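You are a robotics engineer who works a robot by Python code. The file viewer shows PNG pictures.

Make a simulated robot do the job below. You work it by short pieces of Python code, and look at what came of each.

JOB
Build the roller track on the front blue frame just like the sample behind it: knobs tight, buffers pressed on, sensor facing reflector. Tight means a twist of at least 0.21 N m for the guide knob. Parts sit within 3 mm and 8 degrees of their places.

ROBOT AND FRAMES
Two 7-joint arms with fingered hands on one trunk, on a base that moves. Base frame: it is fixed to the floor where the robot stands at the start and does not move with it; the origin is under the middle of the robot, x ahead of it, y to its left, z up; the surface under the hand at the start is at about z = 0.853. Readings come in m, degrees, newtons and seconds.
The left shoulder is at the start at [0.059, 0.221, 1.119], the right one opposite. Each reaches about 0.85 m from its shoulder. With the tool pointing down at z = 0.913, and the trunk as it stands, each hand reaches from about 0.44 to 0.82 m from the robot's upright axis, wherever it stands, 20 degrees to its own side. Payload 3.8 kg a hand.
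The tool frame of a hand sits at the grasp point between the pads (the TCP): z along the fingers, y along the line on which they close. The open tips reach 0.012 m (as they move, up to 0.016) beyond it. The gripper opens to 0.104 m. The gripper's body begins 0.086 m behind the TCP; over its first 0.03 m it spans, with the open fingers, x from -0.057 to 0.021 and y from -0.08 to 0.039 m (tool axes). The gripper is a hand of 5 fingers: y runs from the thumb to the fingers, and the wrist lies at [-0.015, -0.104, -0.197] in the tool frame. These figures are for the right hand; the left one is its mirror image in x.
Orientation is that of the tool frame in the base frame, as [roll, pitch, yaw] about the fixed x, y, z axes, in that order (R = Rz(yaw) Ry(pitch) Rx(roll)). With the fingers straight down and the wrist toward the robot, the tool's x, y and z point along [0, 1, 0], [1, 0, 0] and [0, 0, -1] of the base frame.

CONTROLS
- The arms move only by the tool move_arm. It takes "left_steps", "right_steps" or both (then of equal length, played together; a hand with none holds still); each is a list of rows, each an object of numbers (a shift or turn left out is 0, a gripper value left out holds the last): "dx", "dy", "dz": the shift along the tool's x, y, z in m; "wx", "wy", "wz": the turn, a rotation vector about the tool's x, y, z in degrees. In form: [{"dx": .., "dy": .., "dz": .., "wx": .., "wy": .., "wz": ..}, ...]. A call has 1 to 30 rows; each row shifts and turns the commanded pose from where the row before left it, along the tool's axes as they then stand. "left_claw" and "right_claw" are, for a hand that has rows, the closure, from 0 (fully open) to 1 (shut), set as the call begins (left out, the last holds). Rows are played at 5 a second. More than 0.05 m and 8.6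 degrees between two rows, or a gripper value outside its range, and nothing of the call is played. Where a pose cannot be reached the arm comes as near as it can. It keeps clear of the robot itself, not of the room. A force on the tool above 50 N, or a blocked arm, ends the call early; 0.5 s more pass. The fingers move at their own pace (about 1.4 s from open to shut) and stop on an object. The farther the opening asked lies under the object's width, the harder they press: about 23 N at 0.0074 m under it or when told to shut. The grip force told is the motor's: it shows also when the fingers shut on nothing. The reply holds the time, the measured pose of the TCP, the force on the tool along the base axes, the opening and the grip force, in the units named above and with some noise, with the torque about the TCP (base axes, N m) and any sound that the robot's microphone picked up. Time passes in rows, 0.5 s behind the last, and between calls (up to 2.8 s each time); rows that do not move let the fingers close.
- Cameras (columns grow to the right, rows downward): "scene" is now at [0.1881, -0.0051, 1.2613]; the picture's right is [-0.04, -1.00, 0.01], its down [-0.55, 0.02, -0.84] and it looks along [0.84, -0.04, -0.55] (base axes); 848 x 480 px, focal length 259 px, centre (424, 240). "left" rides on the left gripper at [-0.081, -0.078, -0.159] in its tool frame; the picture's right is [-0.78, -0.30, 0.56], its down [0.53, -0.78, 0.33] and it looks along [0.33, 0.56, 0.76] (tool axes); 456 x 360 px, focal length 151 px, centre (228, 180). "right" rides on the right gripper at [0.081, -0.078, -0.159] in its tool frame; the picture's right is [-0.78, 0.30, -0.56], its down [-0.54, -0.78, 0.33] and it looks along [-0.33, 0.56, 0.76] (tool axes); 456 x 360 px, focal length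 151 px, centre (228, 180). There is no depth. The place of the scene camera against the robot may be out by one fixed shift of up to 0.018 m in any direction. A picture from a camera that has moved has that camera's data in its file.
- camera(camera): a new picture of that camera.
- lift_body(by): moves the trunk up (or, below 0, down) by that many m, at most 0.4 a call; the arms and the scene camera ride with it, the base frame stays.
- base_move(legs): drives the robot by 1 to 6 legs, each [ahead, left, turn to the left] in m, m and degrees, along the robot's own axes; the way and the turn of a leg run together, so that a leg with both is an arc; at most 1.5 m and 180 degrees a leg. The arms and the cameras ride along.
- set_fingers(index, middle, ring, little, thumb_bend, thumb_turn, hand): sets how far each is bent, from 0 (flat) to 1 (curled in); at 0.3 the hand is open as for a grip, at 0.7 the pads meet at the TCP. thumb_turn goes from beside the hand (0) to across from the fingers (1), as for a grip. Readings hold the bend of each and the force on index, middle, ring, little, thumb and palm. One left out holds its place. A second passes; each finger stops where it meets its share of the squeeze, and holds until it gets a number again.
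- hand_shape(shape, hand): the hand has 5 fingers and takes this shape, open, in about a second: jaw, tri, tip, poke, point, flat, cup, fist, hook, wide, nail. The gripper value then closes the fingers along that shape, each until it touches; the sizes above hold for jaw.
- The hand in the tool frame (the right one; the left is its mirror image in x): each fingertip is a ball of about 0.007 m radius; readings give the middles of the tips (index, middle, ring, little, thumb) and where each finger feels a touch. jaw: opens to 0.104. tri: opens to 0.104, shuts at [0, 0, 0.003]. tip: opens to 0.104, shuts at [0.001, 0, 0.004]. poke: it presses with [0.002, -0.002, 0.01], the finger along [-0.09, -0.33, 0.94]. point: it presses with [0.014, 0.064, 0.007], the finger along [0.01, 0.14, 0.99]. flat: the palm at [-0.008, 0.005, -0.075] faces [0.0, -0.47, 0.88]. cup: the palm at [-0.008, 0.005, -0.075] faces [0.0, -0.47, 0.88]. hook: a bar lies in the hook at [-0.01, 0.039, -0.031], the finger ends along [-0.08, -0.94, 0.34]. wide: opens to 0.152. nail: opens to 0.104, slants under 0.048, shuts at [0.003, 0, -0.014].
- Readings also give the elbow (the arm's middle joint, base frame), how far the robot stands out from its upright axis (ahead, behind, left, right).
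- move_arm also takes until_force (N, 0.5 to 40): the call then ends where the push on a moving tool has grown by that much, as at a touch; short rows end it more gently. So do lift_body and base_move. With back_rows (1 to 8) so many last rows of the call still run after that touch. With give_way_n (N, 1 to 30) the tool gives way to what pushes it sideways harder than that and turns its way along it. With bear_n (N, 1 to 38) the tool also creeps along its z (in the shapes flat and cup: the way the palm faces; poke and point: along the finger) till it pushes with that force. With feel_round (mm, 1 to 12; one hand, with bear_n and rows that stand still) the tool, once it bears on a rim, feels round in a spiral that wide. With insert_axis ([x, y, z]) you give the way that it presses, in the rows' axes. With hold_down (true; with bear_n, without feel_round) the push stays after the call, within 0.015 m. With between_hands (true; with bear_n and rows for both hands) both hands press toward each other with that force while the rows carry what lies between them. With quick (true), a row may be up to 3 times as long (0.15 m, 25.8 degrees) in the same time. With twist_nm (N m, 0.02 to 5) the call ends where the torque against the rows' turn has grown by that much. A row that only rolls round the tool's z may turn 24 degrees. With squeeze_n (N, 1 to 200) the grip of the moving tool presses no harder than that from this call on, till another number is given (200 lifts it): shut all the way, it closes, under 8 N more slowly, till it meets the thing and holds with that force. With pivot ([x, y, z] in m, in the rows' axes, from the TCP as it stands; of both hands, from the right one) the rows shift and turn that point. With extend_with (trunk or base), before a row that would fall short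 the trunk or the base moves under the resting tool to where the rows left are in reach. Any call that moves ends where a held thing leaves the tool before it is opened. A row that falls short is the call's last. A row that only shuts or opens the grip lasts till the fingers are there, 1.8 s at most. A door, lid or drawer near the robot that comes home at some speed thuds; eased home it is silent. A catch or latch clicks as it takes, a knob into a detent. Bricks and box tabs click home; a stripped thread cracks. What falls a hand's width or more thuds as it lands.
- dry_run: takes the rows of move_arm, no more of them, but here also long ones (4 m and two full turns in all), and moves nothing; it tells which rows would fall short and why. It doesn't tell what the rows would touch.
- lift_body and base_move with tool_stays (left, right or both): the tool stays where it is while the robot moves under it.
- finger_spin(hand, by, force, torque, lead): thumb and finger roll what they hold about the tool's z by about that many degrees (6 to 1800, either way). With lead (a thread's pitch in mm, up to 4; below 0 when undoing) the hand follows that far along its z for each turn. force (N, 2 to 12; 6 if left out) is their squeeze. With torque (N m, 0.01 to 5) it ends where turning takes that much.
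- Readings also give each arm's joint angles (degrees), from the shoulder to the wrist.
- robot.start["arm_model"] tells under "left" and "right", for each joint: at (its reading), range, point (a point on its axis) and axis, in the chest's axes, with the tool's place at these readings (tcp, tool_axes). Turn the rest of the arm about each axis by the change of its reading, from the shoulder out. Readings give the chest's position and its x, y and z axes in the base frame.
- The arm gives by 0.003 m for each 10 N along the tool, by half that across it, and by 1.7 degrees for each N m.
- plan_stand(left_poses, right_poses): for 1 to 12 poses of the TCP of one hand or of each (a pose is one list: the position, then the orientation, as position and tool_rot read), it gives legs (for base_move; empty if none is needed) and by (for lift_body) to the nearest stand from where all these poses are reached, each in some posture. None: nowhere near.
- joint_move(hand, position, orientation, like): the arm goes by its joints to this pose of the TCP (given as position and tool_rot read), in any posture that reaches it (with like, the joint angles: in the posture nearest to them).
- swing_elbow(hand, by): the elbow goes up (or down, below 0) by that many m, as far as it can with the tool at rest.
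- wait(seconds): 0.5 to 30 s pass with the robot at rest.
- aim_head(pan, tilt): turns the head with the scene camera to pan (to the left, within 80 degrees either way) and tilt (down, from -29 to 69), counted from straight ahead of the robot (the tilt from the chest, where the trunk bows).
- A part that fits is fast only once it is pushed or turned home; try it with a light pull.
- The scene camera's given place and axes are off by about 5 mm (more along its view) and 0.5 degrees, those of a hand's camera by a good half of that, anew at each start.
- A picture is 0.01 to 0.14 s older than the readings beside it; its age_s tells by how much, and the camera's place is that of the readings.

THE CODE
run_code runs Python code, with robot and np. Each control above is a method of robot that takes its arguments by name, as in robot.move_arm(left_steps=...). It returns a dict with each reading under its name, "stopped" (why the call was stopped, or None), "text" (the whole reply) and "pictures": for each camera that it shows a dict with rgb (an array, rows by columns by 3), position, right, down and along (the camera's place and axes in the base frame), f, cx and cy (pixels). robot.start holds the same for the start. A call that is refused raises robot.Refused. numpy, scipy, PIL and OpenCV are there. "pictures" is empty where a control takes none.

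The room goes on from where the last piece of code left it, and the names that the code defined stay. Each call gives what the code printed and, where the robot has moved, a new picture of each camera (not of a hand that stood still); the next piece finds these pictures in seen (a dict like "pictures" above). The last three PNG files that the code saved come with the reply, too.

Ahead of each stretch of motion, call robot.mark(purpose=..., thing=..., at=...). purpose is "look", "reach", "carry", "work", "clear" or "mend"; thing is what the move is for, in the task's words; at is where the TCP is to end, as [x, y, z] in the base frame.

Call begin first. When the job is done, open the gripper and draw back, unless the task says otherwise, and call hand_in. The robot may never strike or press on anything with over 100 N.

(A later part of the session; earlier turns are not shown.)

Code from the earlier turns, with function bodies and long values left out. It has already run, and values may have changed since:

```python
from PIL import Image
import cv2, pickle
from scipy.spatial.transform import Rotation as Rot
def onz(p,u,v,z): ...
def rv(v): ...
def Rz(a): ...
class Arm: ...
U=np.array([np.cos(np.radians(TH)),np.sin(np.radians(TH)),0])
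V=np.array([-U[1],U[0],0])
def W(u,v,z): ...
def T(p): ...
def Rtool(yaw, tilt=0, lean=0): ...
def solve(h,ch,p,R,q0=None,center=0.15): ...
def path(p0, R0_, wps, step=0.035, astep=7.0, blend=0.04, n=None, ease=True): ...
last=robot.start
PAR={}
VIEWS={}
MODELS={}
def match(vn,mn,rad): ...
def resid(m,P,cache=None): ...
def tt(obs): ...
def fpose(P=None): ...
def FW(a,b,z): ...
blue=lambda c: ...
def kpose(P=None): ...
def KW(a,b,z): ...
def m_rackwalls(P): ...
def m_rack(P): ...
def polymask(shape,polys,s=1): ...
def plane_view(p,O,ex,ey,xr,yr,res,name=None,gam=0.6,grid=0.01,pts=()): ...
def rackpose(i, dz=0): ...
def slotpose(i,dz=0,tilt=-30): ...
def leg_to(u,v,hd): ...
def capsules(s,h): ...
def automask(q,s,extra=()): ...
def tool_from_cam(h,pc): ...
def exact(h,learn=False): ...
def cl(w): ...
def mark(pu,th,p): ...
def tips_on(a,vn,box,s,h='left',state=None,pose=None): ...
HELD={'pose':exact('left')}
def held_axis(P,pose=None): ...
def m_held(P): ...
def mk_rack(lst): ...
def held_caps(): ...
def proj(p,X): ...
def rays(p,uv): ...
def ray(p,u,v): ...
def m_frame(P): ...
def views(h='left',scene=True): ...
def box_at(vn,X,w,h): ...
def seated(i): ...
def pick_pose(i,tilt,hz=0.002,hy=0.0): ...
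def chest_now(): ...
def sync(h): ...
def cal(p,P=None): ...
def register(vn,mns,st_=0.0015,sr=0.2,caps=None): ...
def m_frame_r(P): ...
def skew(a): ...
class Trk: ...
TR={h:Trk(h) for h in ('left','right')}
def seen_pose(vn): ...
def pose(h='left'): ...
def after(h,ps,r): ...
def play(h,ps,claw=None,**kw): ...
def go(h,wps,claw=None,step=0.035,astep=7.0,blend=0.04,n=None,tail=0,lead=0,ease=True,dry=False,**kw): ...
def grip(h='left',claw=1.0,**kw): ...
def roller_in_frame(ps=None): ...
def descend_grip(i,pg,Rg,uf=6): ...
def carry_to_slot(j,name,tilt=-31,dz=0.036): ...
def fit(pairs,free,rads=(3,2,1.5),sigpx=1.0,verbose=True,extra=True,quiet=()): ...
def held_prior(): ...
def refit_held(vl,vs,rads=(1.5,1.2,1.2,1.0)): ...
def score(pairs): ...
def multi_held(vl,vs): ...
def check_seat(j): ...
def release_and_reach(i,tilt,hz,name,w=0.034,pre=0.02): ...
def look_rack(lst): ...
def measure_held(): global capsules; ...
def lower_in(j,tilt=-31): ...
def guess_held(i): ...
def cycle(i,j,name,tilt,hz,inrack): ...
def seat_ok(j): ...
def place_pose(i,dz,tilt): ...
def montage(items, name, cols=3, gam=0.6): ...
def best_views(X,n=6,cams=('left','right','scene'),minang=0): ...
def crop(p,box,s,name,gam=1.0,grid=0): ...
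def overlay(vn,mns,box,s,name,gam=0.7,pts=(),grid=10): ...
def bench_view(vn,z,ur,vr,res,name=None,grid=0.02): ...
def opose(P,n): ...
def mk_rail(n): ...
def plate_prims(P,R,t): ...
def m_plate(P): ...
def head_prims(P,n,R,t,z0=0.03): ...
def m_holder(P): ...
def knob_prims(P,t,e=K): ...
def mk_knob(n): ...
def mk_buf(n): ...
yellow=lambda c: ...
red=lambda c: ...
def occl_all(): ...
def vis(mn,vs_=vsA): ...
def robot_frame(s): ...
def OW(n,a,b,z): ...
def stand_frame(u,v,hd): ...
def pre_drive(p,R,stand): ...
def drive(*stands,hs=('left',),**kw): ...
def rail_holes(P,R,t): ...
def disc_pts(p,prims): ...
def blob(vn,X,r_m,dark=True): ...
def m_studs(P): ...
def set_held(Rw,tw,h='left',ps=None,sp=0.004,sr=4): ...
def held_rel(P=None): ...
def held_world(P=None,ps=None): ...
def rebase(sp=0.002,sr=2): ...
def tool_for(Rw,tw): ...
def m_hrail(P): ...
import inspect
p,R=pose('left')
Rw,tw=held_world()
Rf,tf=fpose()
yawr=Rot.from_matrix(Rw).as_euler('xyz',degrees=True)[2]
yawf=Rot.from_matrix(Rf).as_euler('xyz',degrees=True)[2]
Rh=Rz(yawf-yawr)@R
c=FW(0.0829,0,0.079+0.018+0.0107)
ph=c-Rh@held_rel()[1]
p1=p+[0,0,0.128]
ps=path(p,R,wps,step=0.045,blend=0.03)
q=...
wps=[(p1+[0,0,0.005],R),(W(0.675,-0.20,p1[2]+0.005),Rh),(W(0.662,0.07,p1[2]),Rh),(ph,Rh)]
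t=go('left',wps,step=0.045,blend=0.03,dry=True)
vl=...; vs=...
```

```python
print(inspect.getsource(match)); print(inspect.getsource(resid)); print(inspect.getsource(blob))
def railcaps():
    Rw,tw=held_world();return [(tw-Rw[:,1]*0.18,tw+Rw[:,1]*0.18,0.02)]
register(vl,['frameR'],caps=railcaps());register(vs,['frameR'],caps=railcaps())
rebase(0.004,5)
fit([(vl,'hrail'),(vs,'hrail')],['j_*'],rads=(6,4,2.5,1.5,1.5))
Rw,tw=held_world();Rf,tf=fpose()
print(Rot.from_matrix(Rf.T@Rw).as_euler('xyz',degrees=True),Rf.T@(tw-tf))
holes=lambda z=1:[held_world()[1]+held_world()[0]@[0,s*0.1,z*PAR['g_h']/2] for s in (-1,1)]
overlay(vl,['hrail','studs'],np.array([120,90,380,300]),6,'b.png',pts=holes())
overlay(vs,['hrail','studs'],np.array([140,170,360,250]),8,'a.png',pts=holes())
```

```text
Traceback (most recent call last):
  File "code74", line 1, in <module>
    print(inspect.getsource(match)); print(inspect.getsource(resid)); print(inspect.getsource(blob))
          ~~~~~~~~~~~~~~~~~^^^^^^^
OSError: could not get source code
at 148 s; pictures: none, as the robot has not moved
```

```python
def railcaps():
    Rw,tw=held_world();return [(tw-Rw[:,1]*0.18,tw+Rw[:,1]*0.18,0.02)]
register(vl,['frameR'],caps=railcaps());register(vs,['frameR'],caps=railcaps())
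rebase(0.004,5)
fit([(vl,'hrail'),(vs,'hrail')],['j_*'],rads=(6,4,2.5,1.5,1.5))
Rw,tw=held_world();Rf,tf=fpose()
print(Rot.from_matrix(Rf.T@Rw).as_euler('xyz',degrees=True),Rf.T@(tw-tf))
holes=lambda z=1:[held_world()[1]+held_world()[0]@[0,s*0.1,z*PAR['g_h']/2] for s in (-1,1)]
overlay(vl,['hrail','studs'],np.array([120,90,380,300]),6,'b.png',pts=holes())
overlay(vs,['hrail','studs'],np.array([140,170,360,250]),8,'a.png',pts=holes())
```

```text
L35/frameR n482 0.22;
vL35_tx 0.0010(0.0007), vL35_rx 0.1382(0.0935), vL35_ty -0.0011(0.0004), vL35_ry -0.0599(0.1486), vL35_tz -0.0006(0.0002), vL35_rz 0.0155(0.0443)
S35/frameR n1113 0.23;
vS35_tx -0.0006(0.0006), vS35_rx -0.0289(0.0704), vS35_ty 0.0005(0.0004), vS35_ry -0.1019(0.0797), vS35_tz -0.0004(0.0006), vS35_rz -0.0378(0.0423)
L35/hrail n233 0.09; S35/hrail n303 0.18;
j_tx 0.0168(0.0004), j_rx -1.0216(0.5533), j_ty -0.0033(0.0003), j_ry 0.1033(0.1717), j_tz 0.0039(0.0003), j_rz -1.7553(0.1242)
[0.135  1.7766 1.68  ] [0.0825 0.0047 0.1079]
at 148 s; pictures: b.png, a.png
```

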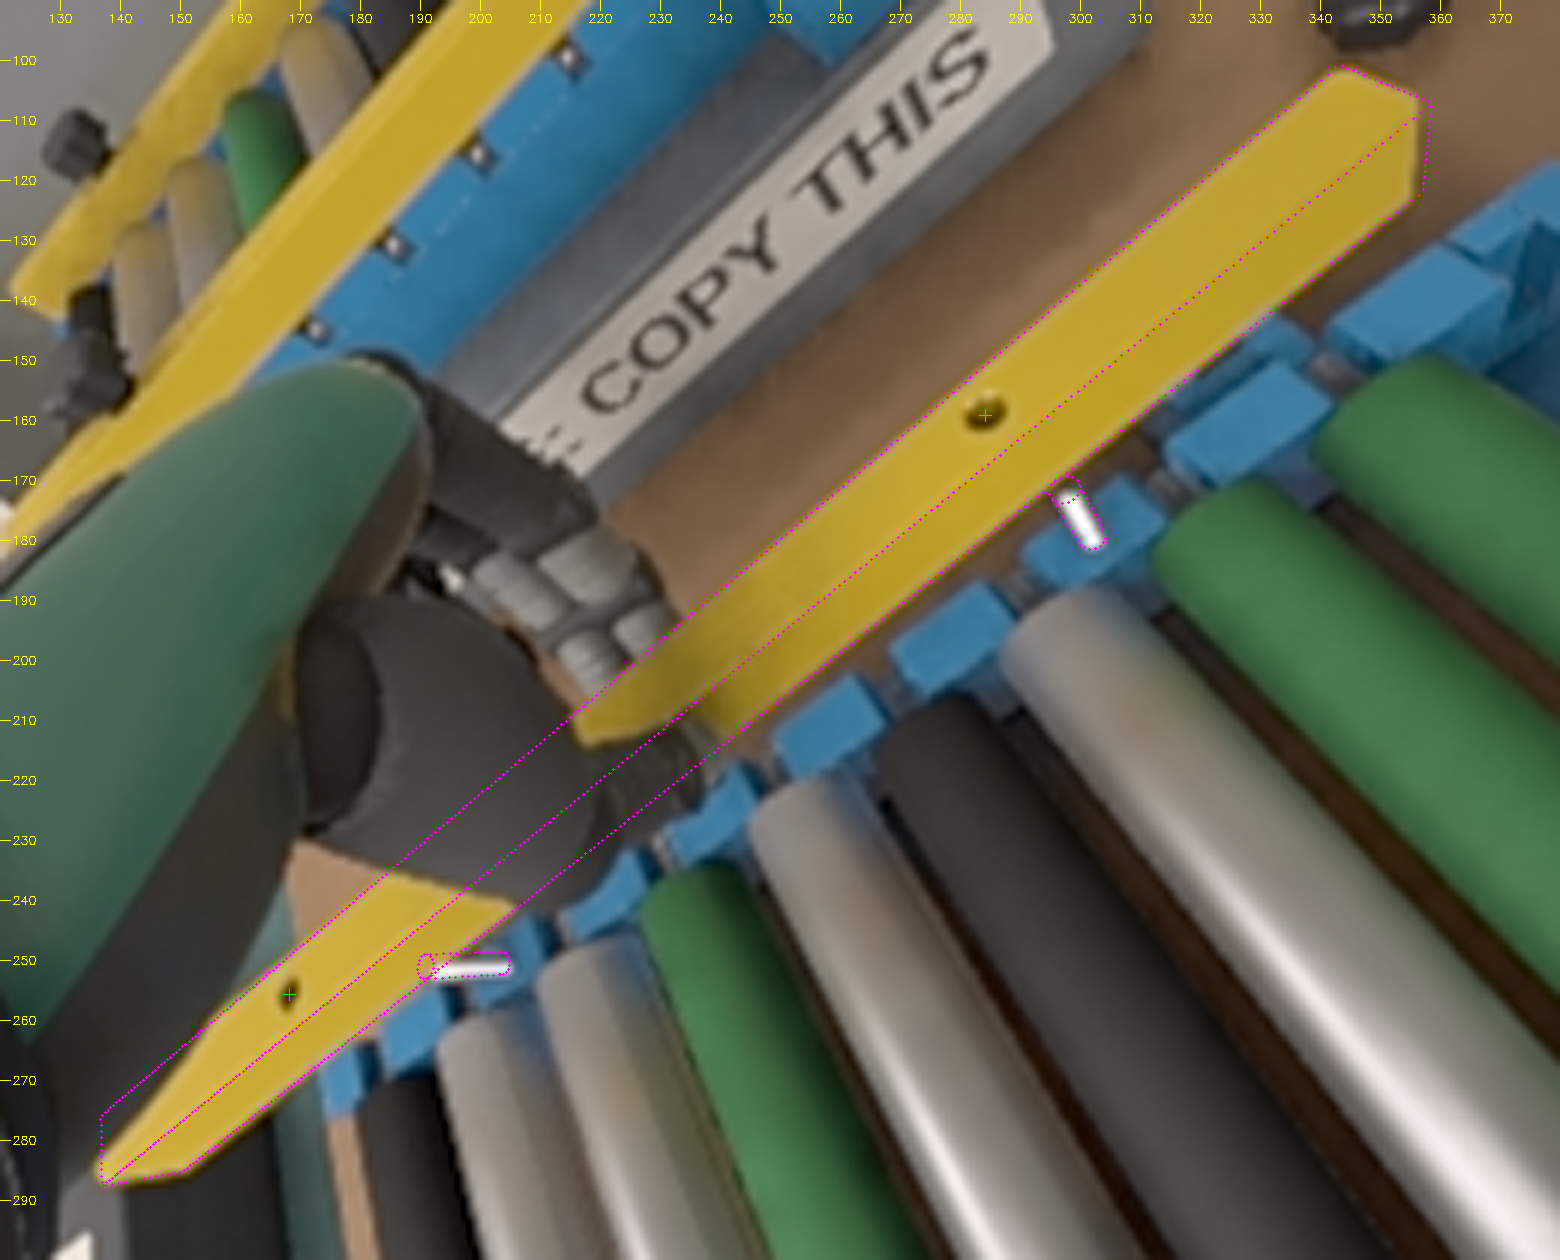

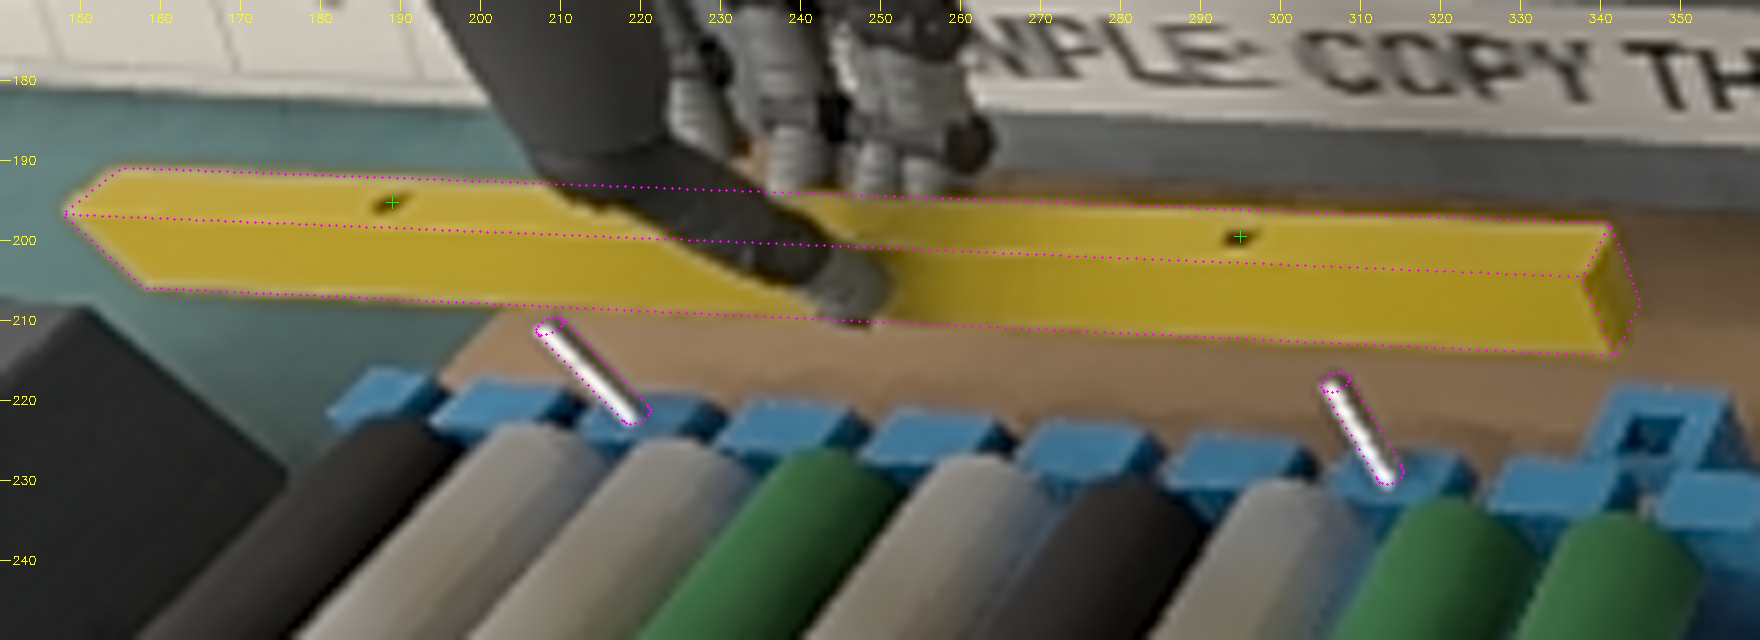

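```python
def rail_target(a,z,roll=0.0,db=0.0,da=0.0,dyaw=0.0):
    Rf,tf=fpose();return tool_for(Rf@Rz(dyaw)@rv([0,roll,0]),FW(a+da,db,z+PAR['g_h']/2))
def rail_meas(h='left',show_=True):
    global vl,vs
    vl,vs=views(h);HELD['pose']=pose(h)
    register(vl,['frameR'],caps=railcaps());register(vs,['frameR'],caps=railcaps())
    rebase(0.002,1.5)
    fit([(vl,'hrail'),(vs,'hrail')],['j_*'],rads=(4,2.5,1.5,1.5))
    Rw,tw=held_world();Rf,tf=fpose()
    print('rail in frame',Rot.from_matrix(Rf.T@Rw).as_euler('xyz',degrees=True).round(2),(Rf.T@(tw-tf)).round(4))
    print('hole bottoms',[(Rf.T@(x-tf)).round(4) for x in holes(-1)])
    for vn in (vl,vs):
        for X in holes(1):
            try: print(vn,'hole px pred',proj(cal(VIEWS[vn]),X)[0].round(2),'blob',blob(vn,X,0.0035))
            except Exception as e: print(vn,e)
pt,Rt=rail_target(0.0829,0.0825,roll=0.5)
mark('carry','guide rail',rail_target(0.0829,0.0489)[0])
go('left',[(pt,Rt)],n=4)
rail_meas()
overlay(vl,['hrail','studs'],np.array([120,90,380,300]),6,'b.png',pts=holes())
overlay(vs,['hrail','studs'],np.array([140,170,360,250]),8,'a.png',pts=holes())
```

```text
t 149.3 stopped: None
left uvz [0.6204 0.1924 0.9497] rpy [179.0, -0.2, 90.1] F [-0.4, 0.6, -0.7] Tq [-0.05, -0.01, -0.05] w 0.0091 g 22.8 ff [11.6, 5.3, 3.7, 0.1, 20.4, 0.0]
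   q [101.4, 130.7, -85.4, 137.4, 83.6, -57.9, 15.8] elbow [0.199 0.311 1.118]
   extra {'left_touch': [[-0.0042, 0.0088, 0.0046], [0.0102, 0.0068, 0.0036], [0.0272, 0.004, 0.0001], None, [0.0009, -0.0087, 0.0026]], "left joints allow a turn about the tool's z of": [140.0, -30.0]}
   trk [0.6203 0.1933 0.9501] innov [ 0.2 -1.9 -1.2] [0.18 0.17 0.19]
L36/frameR n407 0.20;
vL36_tx 0.0008(0.0006), vL36_rx 0.2383(0.0940), vL36_ty 0.0012(0.0004), vL36_ry -0.0488(0.1538), vL36_tz 0.0006(0.0002), vL36_rz 0.0494(0.0498)
S36/frameR n1081 0.24;
vS36_tx -0.0007(0.0006), vS36_rx -0.0132(0.0714), vS36_ty 0.0003(0.0004), vS36_ry -0.0917(0.0825), vS36_tz -0.0005(0.0006), vS36_rz -0.0292(0.0429)
L36/hrail n247 0.09; S36/hrail n259 0.20;
j_tx 0.0164(0.0004), j_rx 0.1788(0.4898), j_ty -0.0031(0.0003), j_ry 0.2154(0.1971), j_tz 0.0040(0.0004), j_rz 0.3529(0.1280)
rail in frame [ 0.27  0.68 -0.3 ] [ 0.083  -0.0012  0.0926]
hole bottoms [array([ 0.0823, -0.1011,  0.0815]), array([0.0834, 0.0989, 0.0824])]
L36 hole px pred [284.81 160.06] blob (array([0.5993, 0.1922, 0.9562]), np.float64(0.0031175928972840606))
L36 hole px pred [168.08 254.94] blob (array([0.5719, 0.39  , 0.9571]), np.float64(0.0028979827384867977))
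S36 hole px pred [301.57 207.89] blob (array([0.5992, 0.1922, 0.9562]), np.float64(0.002922301901105739))
S36 hole px pred [199.8 200.5] blob (array([0.5716, 0.391 , 0.9571]), np.float64(0.003009791473321986))
at 149 s; pictures: scene, left, b.png, a.png
```

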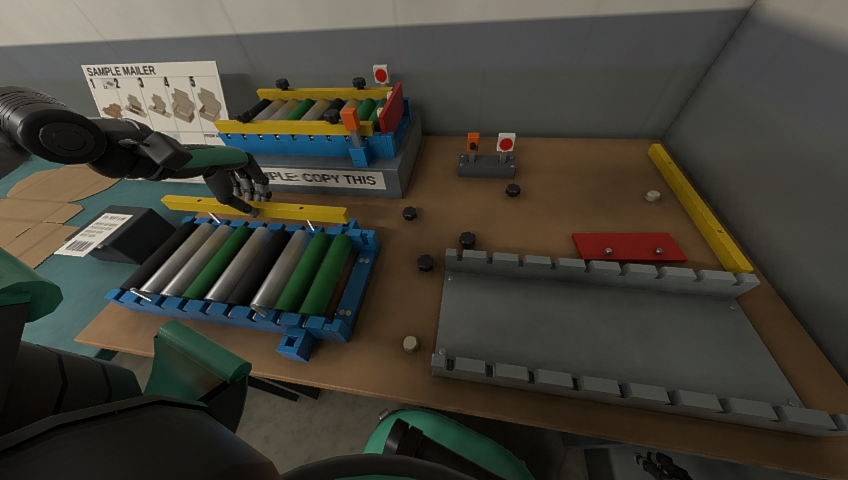

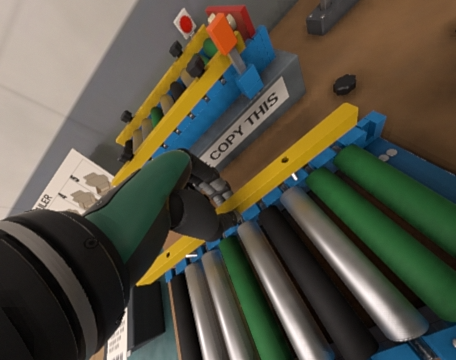

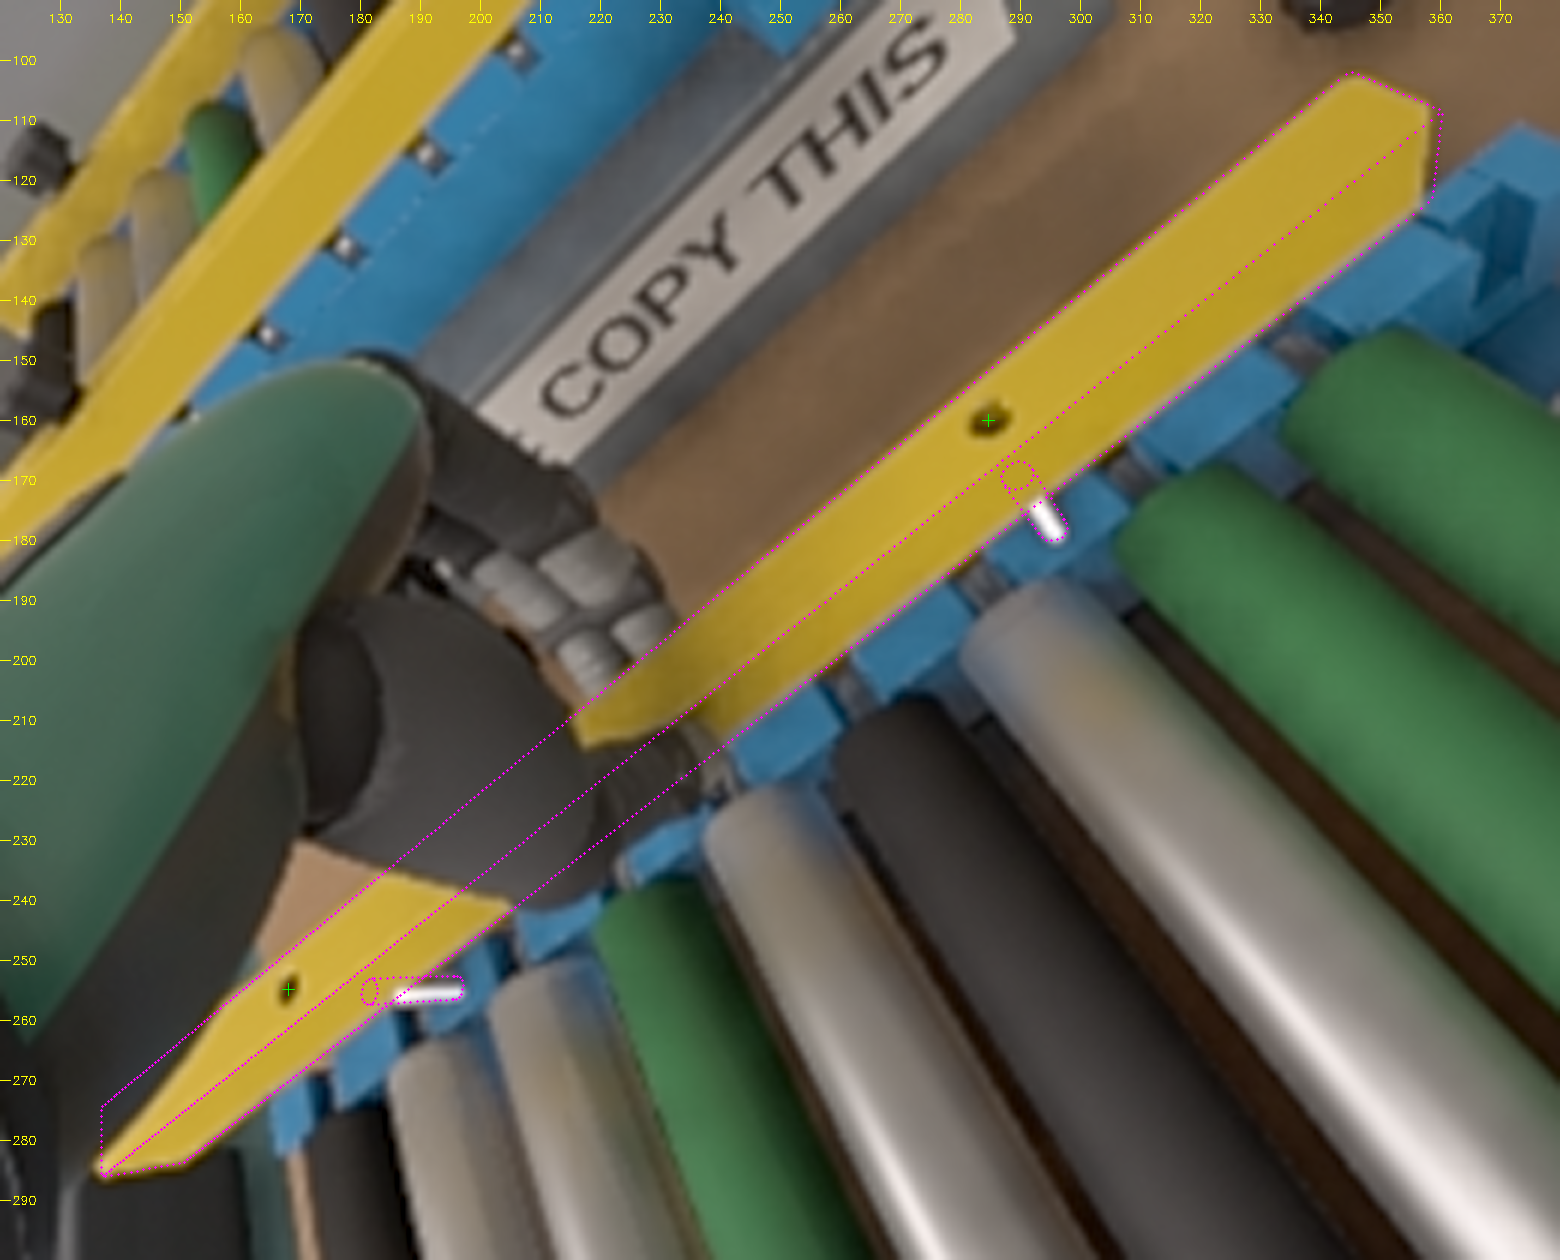

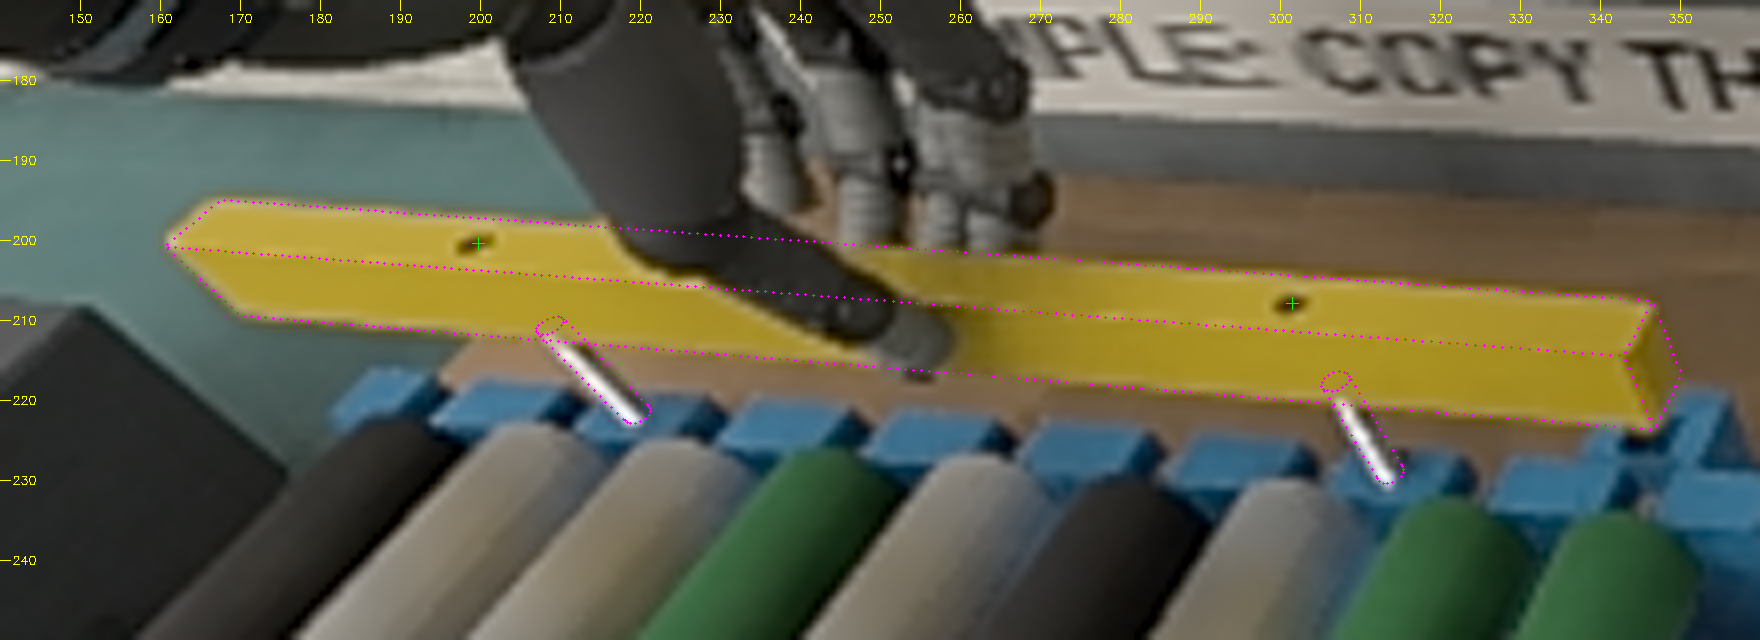

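```python
Rf,tf=fpose()
for vn in (vl,vs):
    for X in holes(1): print(vn,(Rf.T@(blob(vn,X,0.0035)[0]-tf)).round(4),(Rf.T@(X-tf)).round(4))
pa,Ra=rail_target(0.0829,0.0808,roll=0.4,db=-0.0002)
pb,Rb_=rail_target(0.0829,0.070,roll=0.4,db=-0.0002)
ps=[(pa,Ra),(pa,Ra)]+path(pa,Ra,[(pb,Rb_)],n=5,ease=False)
r=play('left',ps,until_force=3)
rail_meas()
overlay(vs,['hrail','studs'],np.array([140,170,360,250]),8,'a.png',pts=holes())
```

```text
L36 [ 0.0822 -0.101   0.1028] [ 0.0826 -0.1012  0.1028]
L36 [0.0835 0.0987 0.1038] [0.0836 0.0988 0.1038]
S36 [ 0.082  -0.101   0.1028] [ 0.0826 -0.1012  0.1028]
S36 [0.0833 0.0997 0.1038] [0.0836 0.0988 0.1038]
t 151.1 stopped: None
left uvz [0.6196 0.1934 0.9377] rpy [178.5, 0.1, 90.2] F [-0.8, -0.5, -1.8] Tq [-0.01, 0.03, 0.05] w 0.009 g 23.2 ff [11.6, 5.4, 3.5, 0.0, 20.4, 0.0]
   q [100.7, 131.6, -87.9, 137.5, 82.2, -54.8, 15.5] elbow [0.193 0.311 1.119]
   extra {'left_touch': [[-0.0057, 0.0094, 0.0044], [0.0099, 0.0071, 0.0038], [0.0276, 0.0042, -0.0005], None, [0.0005, -0.0086, 0.0029]], "left joints allow a turn about the tool's z of": [140.0, -20.0]}
   trk [0.6204 0.1943 0.9381] innov [ 0.4 -0.1 -0.4] [ 0.06 -0.04 -0.05]
L37/frameR n271 0.27;
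vL37_tx 0.0001(0.0006), vL37_rx 0.1036(0.1195), vL37_ty -0.0009(0.0005), vL37_ry 0.0442(0.1609), vL37_tz -0.0004(0.0003), vL37_rz 0.0361(0.0657)
S37/frameR n956 0.24;
vS37_tx -0.0004(0.0007), vS37_rx -0.0188(0.0788), vS37_ty 0.0005(0.0005), vS37_ry -0.0569(0.0895), vS37_tz -0.0006(0.0007), vS37_rz -0.0139(0.0460)
L37/hrail n239 0.10; S37/hrail n230 0.19;
j_tx 0.0162(0.0004), j_rx 0.0698(0.4814), j_ty -0.0032(0.0003), j_ry -0.4418(0.2104), j_tz 0.0049(0.0005), j_rz 0.2913(0.1314)
rail in frame [-0.41  0.51 -0.32] [ 0.083  -0.0004  0.0797]
hole bottoms [array([ 0.0823, -0.1005,  0.0697]), array([0.0834, 0.0995, 0.0683])]
L37 hole px pred [284.87 160.04] blob (array([0.5991, 0.1932, 0.9445]), np.float64(0.0031626688682936093))
L37 hole px pred [168.51 254.72] blob (array([0.5719, 0.3917, 0.943 ]), np.float64(0.002889830872159796))
S37 hole px pred [304.09 212.81] blob (array([0.599 , 0.1932, 0.9445]), np.float64(0.0029861849012147515))
S37 hole px pred [205.03 206.16] blob (array([0.572, 0.393, 0.943]), np.float64(0.003071855559091031))
at 151 s; pictures: scene, left, a.png
```

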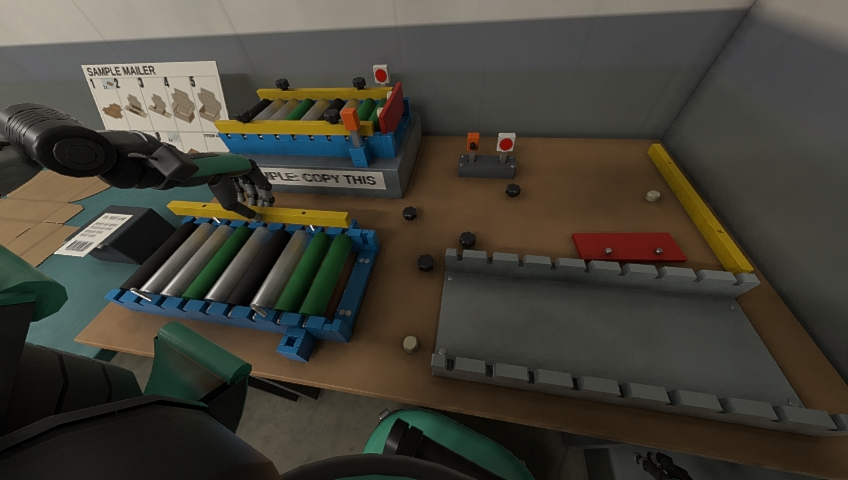

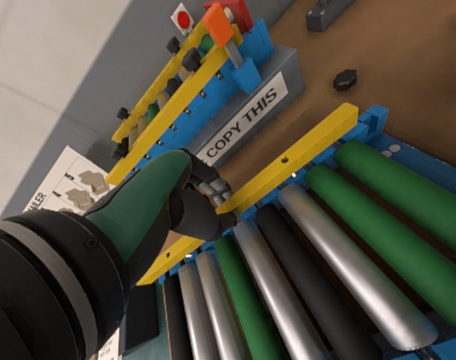

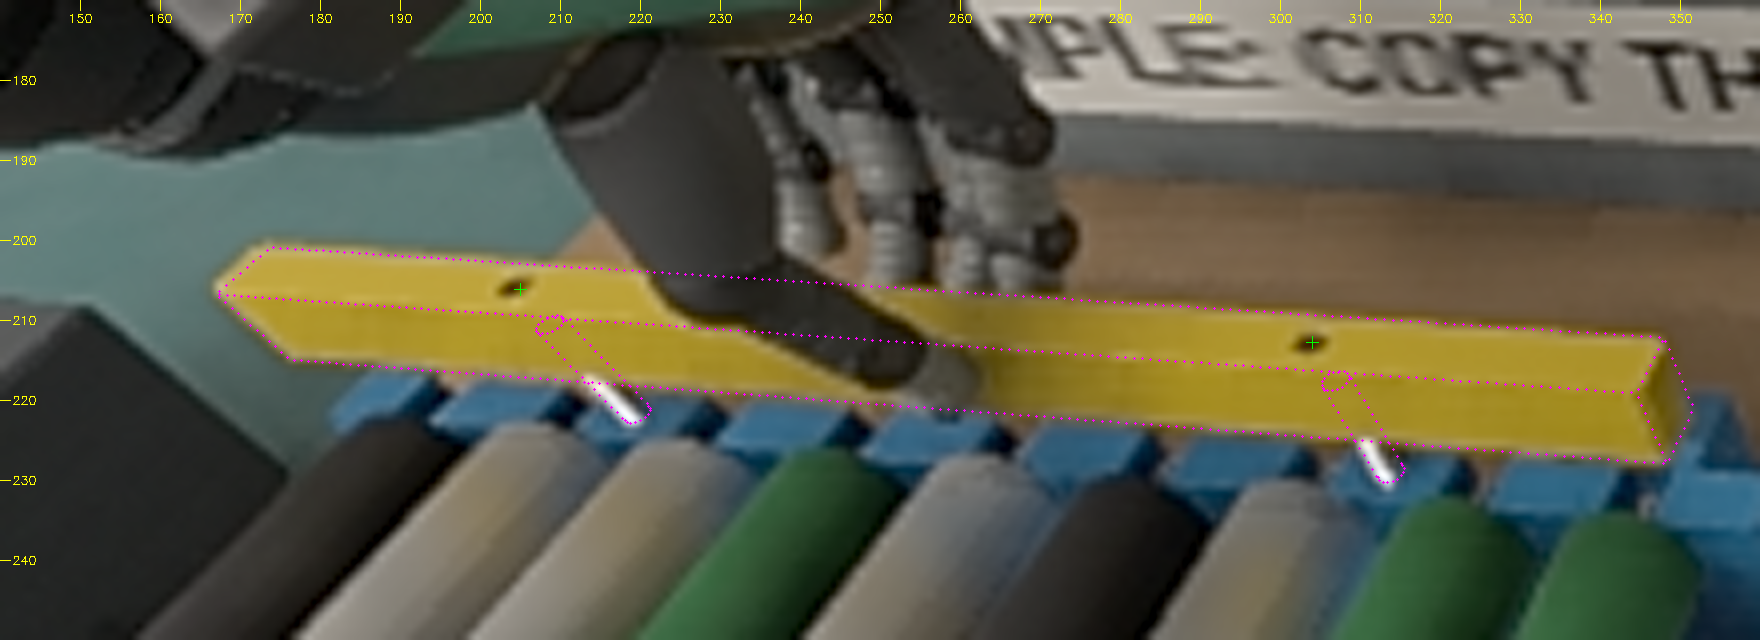

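```python
p,R=pose('left')
r=go('left',[(p-[0,0,0.0215],R)],n=5,ease=False,until_force=6)
rail_meas()
overlay(vs,['hrail','studs'],np.array([140,170,360,250]),8,'a.png',pts=holes())
```

```text
t 152.6 stopped: None
left uvz [0.621  0.1923 0.9183] rpy [178.2, 0.0, 90.3] F [-1.3, 0.9, 3.6] Tq [-0.02, 0.01, 0.06] w 0.009 g 23.1 ff [12.9, 5.4, 3.4, 0.2, 22.0, 0.1]
   q [99.3, 131.6, -91.4, 137.6, 78.8, -51.0, 16.4] elbow [0.196 0.308 1.121]
   extra {'left_touch': [[-0.0053, 0.0093, 0.0042], [0.01, 0.0059, 0.0033], [0.0265, 0.0042, -0.0007], None, [0.001, -0.0079, 0.0026]], "left joints allow a turn about the tool's z of": [150.0, -20.0]}
   trk [0.6204 0.1941 0.9167] innov [-0.1 -1.1  1.2] [ 0.11 -0.34  0.06]
L38/frameR n188 0.18;
vL38_tx 0.0011(0.0007), vL38_rx 0.0713(0.1366), vL38_ty 0.0009(0.0005), vL38_ry -0.1126(0.1654), vL38_tz 0.0008(0.0004), vL38_rz -0.0057(0.1038)
S38/frameR n831 0.23;
vS38_tx -0.0001(0.0007), vS38_rx -0.0149(0.0916), vS38_ty 0.0006(0.0006), vS38_ry -0.0392(0.1034), vS38_tz -0.0008(0.0007), vS38_rz -0.0090(0.0496)
L38/hrail n193 0.17; S38/hrail n158 0.18;
j_tx 0.0173(0.0004), j_rx -0.1201(0.5795), j_ty -0.0026(0.0004), j_ry 0.1896(0.2675), j_tz 0.0043(0.0006), j_rz -0.0152(0.1551)
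rail in frame [-0.23  0.34 -0.29] [0.0837 0.0004 0.059 ]
hole bottoms [array([ 0.0831, -0.0996,  0.0487]), array([0.0841, 0.1004, 0.0479])]
L38 hole px pred [284.4  160.44] blob (array([0.6015, 0.1911, 0.9234]), np.float64(0.0024090085915558414))
L38 hole px pred [168.97 254.13] blob (array([0.5741, 0.394 , 0.9226]), np.float64(0.0032509463491464585))
S38 hole px pred [309.01 220.93] blob (array([0.6038, 0.1934, 0.9234]), np.float64(0.0036411532086916432))
S38 hole px pred [212.86 213.77] blob (array([0.5742, 0.3938, 0.9226]), np.float64(0.0030176192927142626))
at 153 s; pictures: scene, left, a.png
```

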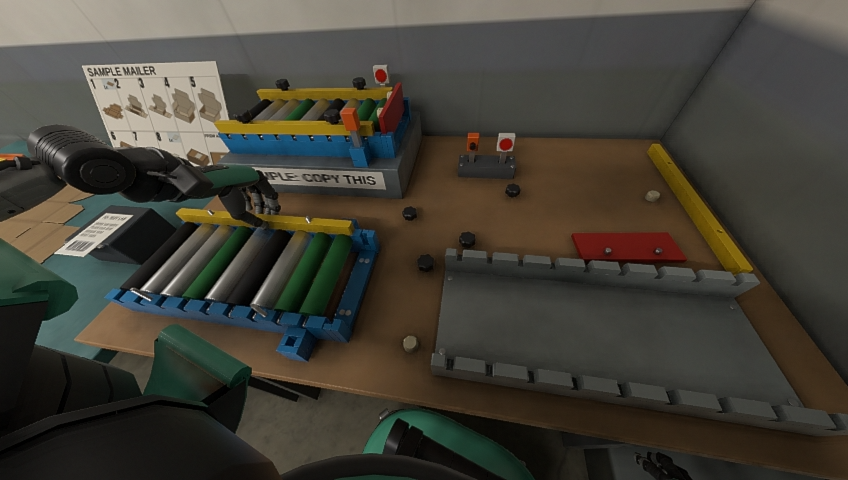

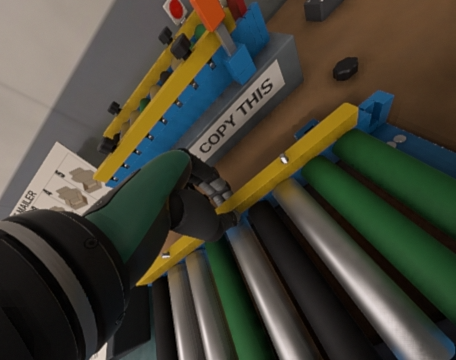

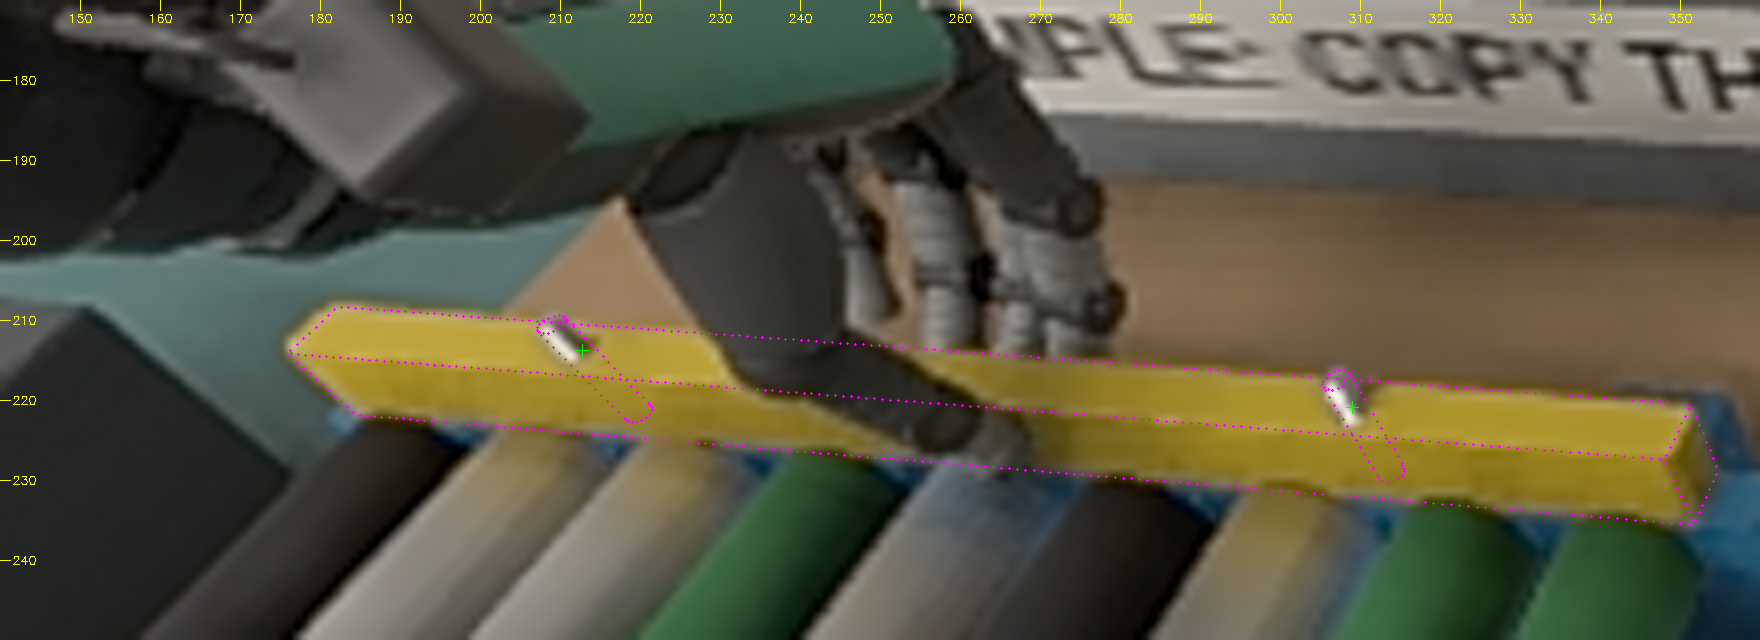

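```python
print({k:round(float(PAR[k]),4) for k in PAR if k.startswith(('n1','n2','n3','n4','n_','k_'))})
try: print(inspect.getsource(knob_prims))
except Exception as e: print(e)
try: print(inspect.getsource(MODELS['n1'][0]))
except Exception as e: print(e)
zt=PAR['zt']
pS=cal(VIEWS[vs])
for px in [(402,198),(421,136)]: print(T(onz(pS,px[0],px[1],zt)).round(3))
its=[]
for nm in ('n1','n2','n3','n4'):
    c=W(PAR[nm+'_u'],PAR[nm+'_v'],zt+0.017)
    for vn in VIEWS:
        pc=cal(VIEWS[vn]);d=c-pc['position'];uv=proj(pc,c)[0];H,Wd=VIEWS[vn]['rgb'].shape[:2]
        if d@pc['along']>0 and 10<uv[0]<Wd-10 and 10<uv[1]<H-10 and not VIEWS[vn]['mask'][int(uv[1]),int(uv[0])]:
            its.append((nm,vn,round(float(pc['f']/(d@pc['along'])),0),round(float(-d[2]/np.linalg.norm(d)),2)))
for nm in ('n1','n2','n3','n4'): print(nm,sorted([i[1:] for i in its if i[0]==nm],key=lambda x:-x[1]*x[2])[:5])
```

```text
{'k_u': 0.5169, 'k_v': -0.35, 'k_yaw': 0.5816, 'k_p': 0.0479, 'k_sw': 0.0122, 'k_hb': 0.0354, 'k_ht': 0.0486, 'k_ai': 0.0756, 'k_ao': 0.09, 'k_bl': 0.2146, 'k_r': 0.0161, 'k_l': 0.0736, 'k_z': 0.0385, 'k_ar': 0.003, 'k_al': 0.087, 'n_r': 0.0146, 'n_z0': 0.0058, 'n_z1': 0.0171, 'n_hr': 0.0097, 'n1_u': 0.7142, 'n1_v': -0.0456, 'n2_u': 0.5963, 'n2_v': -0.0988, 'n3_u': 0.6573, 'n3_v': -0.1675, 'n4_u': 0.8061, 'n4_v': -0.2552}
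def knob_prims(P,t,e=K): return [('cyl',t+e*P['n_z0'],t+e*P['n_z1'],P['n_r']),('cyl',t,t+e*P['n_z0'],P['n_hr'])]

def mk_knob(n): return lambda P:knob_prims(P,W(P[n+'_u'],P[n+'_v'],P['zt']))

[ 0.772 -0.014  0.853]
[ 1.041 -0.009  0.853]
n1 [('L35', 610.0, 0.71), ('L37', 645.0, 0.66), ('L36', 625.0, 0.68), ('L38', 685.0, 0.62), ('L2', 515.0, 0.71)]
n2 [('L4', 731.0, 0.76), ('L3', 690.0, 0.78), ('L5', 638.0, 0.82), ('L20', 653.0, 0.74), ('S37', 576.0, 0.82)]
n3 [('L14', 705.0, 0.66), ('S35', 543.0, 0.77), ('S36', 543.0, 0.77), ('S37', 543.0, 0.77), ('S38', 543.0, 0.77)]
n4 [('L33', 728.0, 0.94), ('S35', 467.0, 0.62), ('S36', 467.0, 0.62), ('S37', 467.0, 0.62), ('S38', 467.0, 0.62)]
at 153 s; pictures: none, as the robot has not moved
```

```python
def topview(vn,c,half=0.025,res=0.00015,ex=None,ey=None):
    pc=cal(VIEWS[vn]);g=np.arange(-half,half,res);A,B=np.meshgrid(g,g)
    X=c+(-B[...,None])*U+(-A[...,None])*V   # up = +u, right = -v
    uv=proj(pc,X.reshape(-1,3)).reshape(A.shape+(2,)).astype(np.float32)
    img=cv2.remap(VIEWS[vn]['rgb'].astype(np.float32),uv[...,0]-0.5,uv[...,1]-0.5,cv2.INTER_CUBIC)
    return np.clip(img,0,255)
def lobes(vn,c,nl=8):
    pc=cal(VIEWS[vn]);an=np.radians(np.arange(0,360,3));out=0
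    d=c-pc['position'];away=np.arctan2(d@V,d@U)
    res=[]
    for r in (0.012,0.013,0.014):
        X=c+r*(np.cos(an)[:,None]*U+np.sin(an)[:,None]*V);uv=proj(pc,X).astype(np.float32)
        g=cv2.remap(VIEWS[vn]['rgb'].astype(np.float32),uv[None,:,0]-0.5,uv[None,:,1]-0.5,cv2.INTER_CUBIC)[0]
        val=-(g[:,0]-g[:,2]);w=np.clip(np.cos(an-away)+0.3,0,1)
        from scipy.ndimage import gaussian_filter1d
        val=val-gaussian_filter1d(val,8,mode='wrap')
        res.append([(np.abs((val*w*np.exp(1j*n*an)).sum())/w.sum(),np.degrees(np.angle((val*w*np.exp(1j*n*an)).sum()))/n) for n in (5,6,7,8,9)])
    return np.round(np.array(res).mean(0),1)
ims=[]
for nm,vn in [('n1','L35'),('n1','L37'),('n1','S37'),('n4','L33'),('n2','L4'),('n2','S37'),('n3','L14'),('n3','S37')]:
    c=W(PAR[nm+'_u'],PAR[nm+'_v'],zt+0.017);im=topview(vn,c);im=(255*(im/im.max())**0.6).astype(np.uint8)
    cv2.drawMarker(im,(167,167),(0,255,0),cv2.MARKER_CROSS,10,1);cv2.putText(im,nm+vn,(5,20),0,0.6,(255,255,0),1);ims.append(im)
    print(nm,vn,lobes(vn,c).tolist())
Image.fromarray(np.vstack([np.hstack(ims[:4]),np.hstack(ims[4:])])).save('a.png')
```

```text
n1 L35 [[0.8, 9.1], [1.7, 3.8], [1.9, -2.7], [1.1, -8.6], [0.2, -6.0]]
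n1 L37 [[0.6, -0.4], [1.4, 2.3], [1.9, -2.7], [1.3, -7.8], [0.5, -14.3]]
n1 S37 [[0.2, -6.2], [0.8, -5.3], [0.8, -2.3], [0.5, -0.1], [0.2, -2.2]]
n4 L33 [[0.8, -11.7], [1.3, -15.0], [1.8, 0.7], [1.4, 13.7], [0.5, -2.9]]
n2 L4 [[1.0, -25.4], [2.1, -17.9], [2.5, -14.4], [1.6, -12.4], [0.3, -9.5]]
n2 S37 [[0.3, -25.8], [0.7, -14.6], [0.8, -9.8], [0.6, -7.4], [0.2, -7.6]]
n3 L14 [[0.4, -12.8], [1.6, -5.5], [2.3, -4.9], [1.7, -4.1], [0.5, -2.3]]
n3 S37 [[0.3, -29.8], [0.6, -7.2], [1.0, -4.4], [0.7, -2.8], [0.3, 0.2]]
at 153 s; pictures: a.png
```

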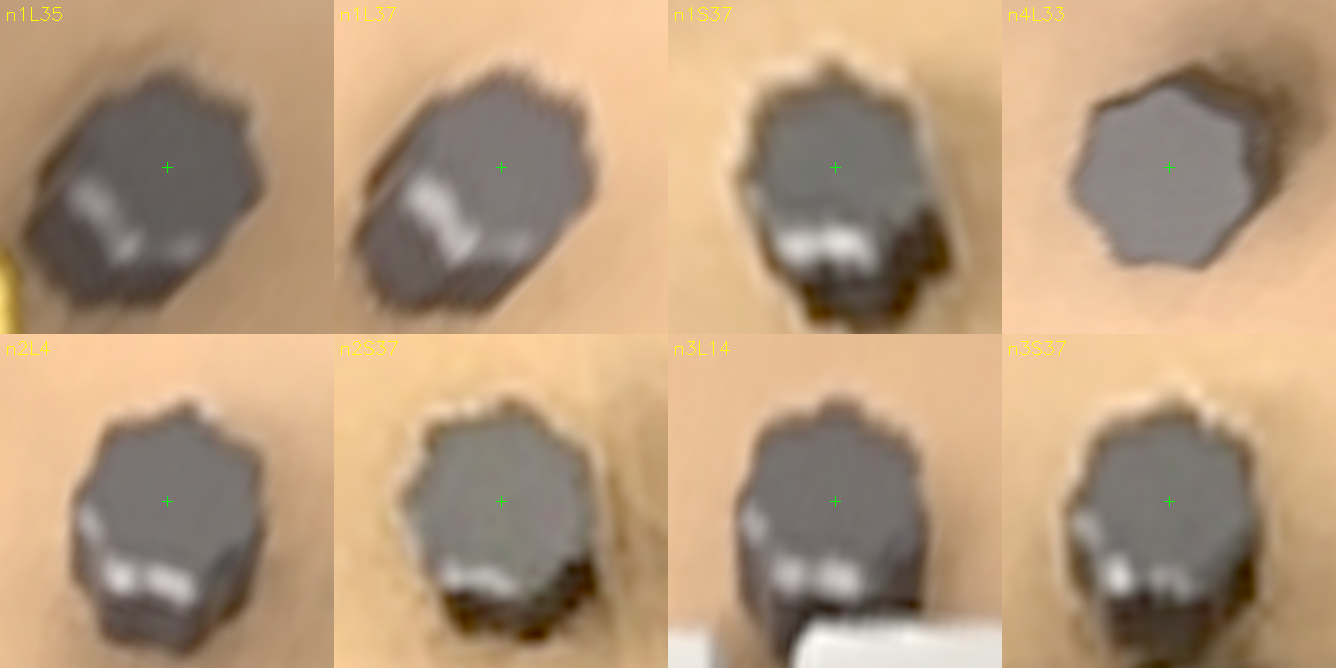

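```python
LOBE=dict(n1=-2.7,n4=0.7,n2=-14.0,n3=-4.8)
q0=np.array(last['left_joint angles'])
for yaw in (-10,-28,-45):
    for c in (FW(0.0829,-0.1,0.10),FW(0.0829,0.1,0.10),W(PAR['n1_u'],PAR['n1_v'],zt+0.0155),W(PAR['n4_u'],PAR['n4_v'],zt+0.0155)):
        q,err,mar,pts=solve('left',chest_now(),c,Rtool(yaw),q0,center=0.05);print(yaw,T(c).round(3),q.round(0),np.round(err,4),round(mar))
p,R=pose('left');Rk=Rtool(-28.4);ck=W(PAR['n1_u'],PAR['n1_v'],zt+0.062)
wps=[(p+[0,0,0.05],R),(W(0.665,0.05,p[2]+0.05),Rtool(-25)),(ck,Rk)]
t=go('left',wps,step=0.045,blend=0.03,lead=2,dry=True)
```

```text
-10 [0.62  0.111 0.953] [ 97. 121. -80. 144.  78. -61.  32.] 0.0048 0
-10 [0.618 0.311 0.953] [101. 132. -85. 117. 100. -59. -13.] 0.0 15
-10 [ 0.714 -0.046  0.869] [ 89.  76. -89. 130.  48. -67.  67.] 0.0 14
-10 [ 0.806 -0.255  0.869] [ 93.  29. -90.  90.  49. -72.  71.] 0.0 43
-28 [0.62  0.111 0.953] [ 97. 122. -81. 140.  93. -56.   5.] 0.0 4
-28 [0.618 0.311 0.953] [105. 128. -87. 109. 110. -67. -36.] 0.0 19
-28 [ 0.714 -0.046  0.869] [ 89.  80. -88. 127.  58. -54.  43.] 0.0 17
-28 [ 0.806 -0.255  0.869] [ 92.  34. -88.  90.  56. -61.  51.] 0.0 54
-45 [0.62  0.111 0.953] [ 99. 119. -84. 133. 106. -59. -19.] 0.0 11
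-45 [0.618 0.311 0.953] [106. 123. -88. 101. 118. -75. -55.] 0.0 24
-45 [ 0.714 -0.046  0.869] [ 89.  81. -88. 122.  75. -47.  15.] 0.0 22
-45 [ 0.806 -0.255  0.869] [ 91.  36. -87.  88.  68. -53.  27.] 0.0 56
12 every row is in reach
left fingertips at the last pose, as now bent (base frame): [[0.723, 0.041, 0.911], [0.728, 0.056, 0.911], [0.732, 0.072, 0.915], [0.737, 0.087, 0.927], [0.702, 0.054, 0.912]]
at 153 s; pictures: scene
```

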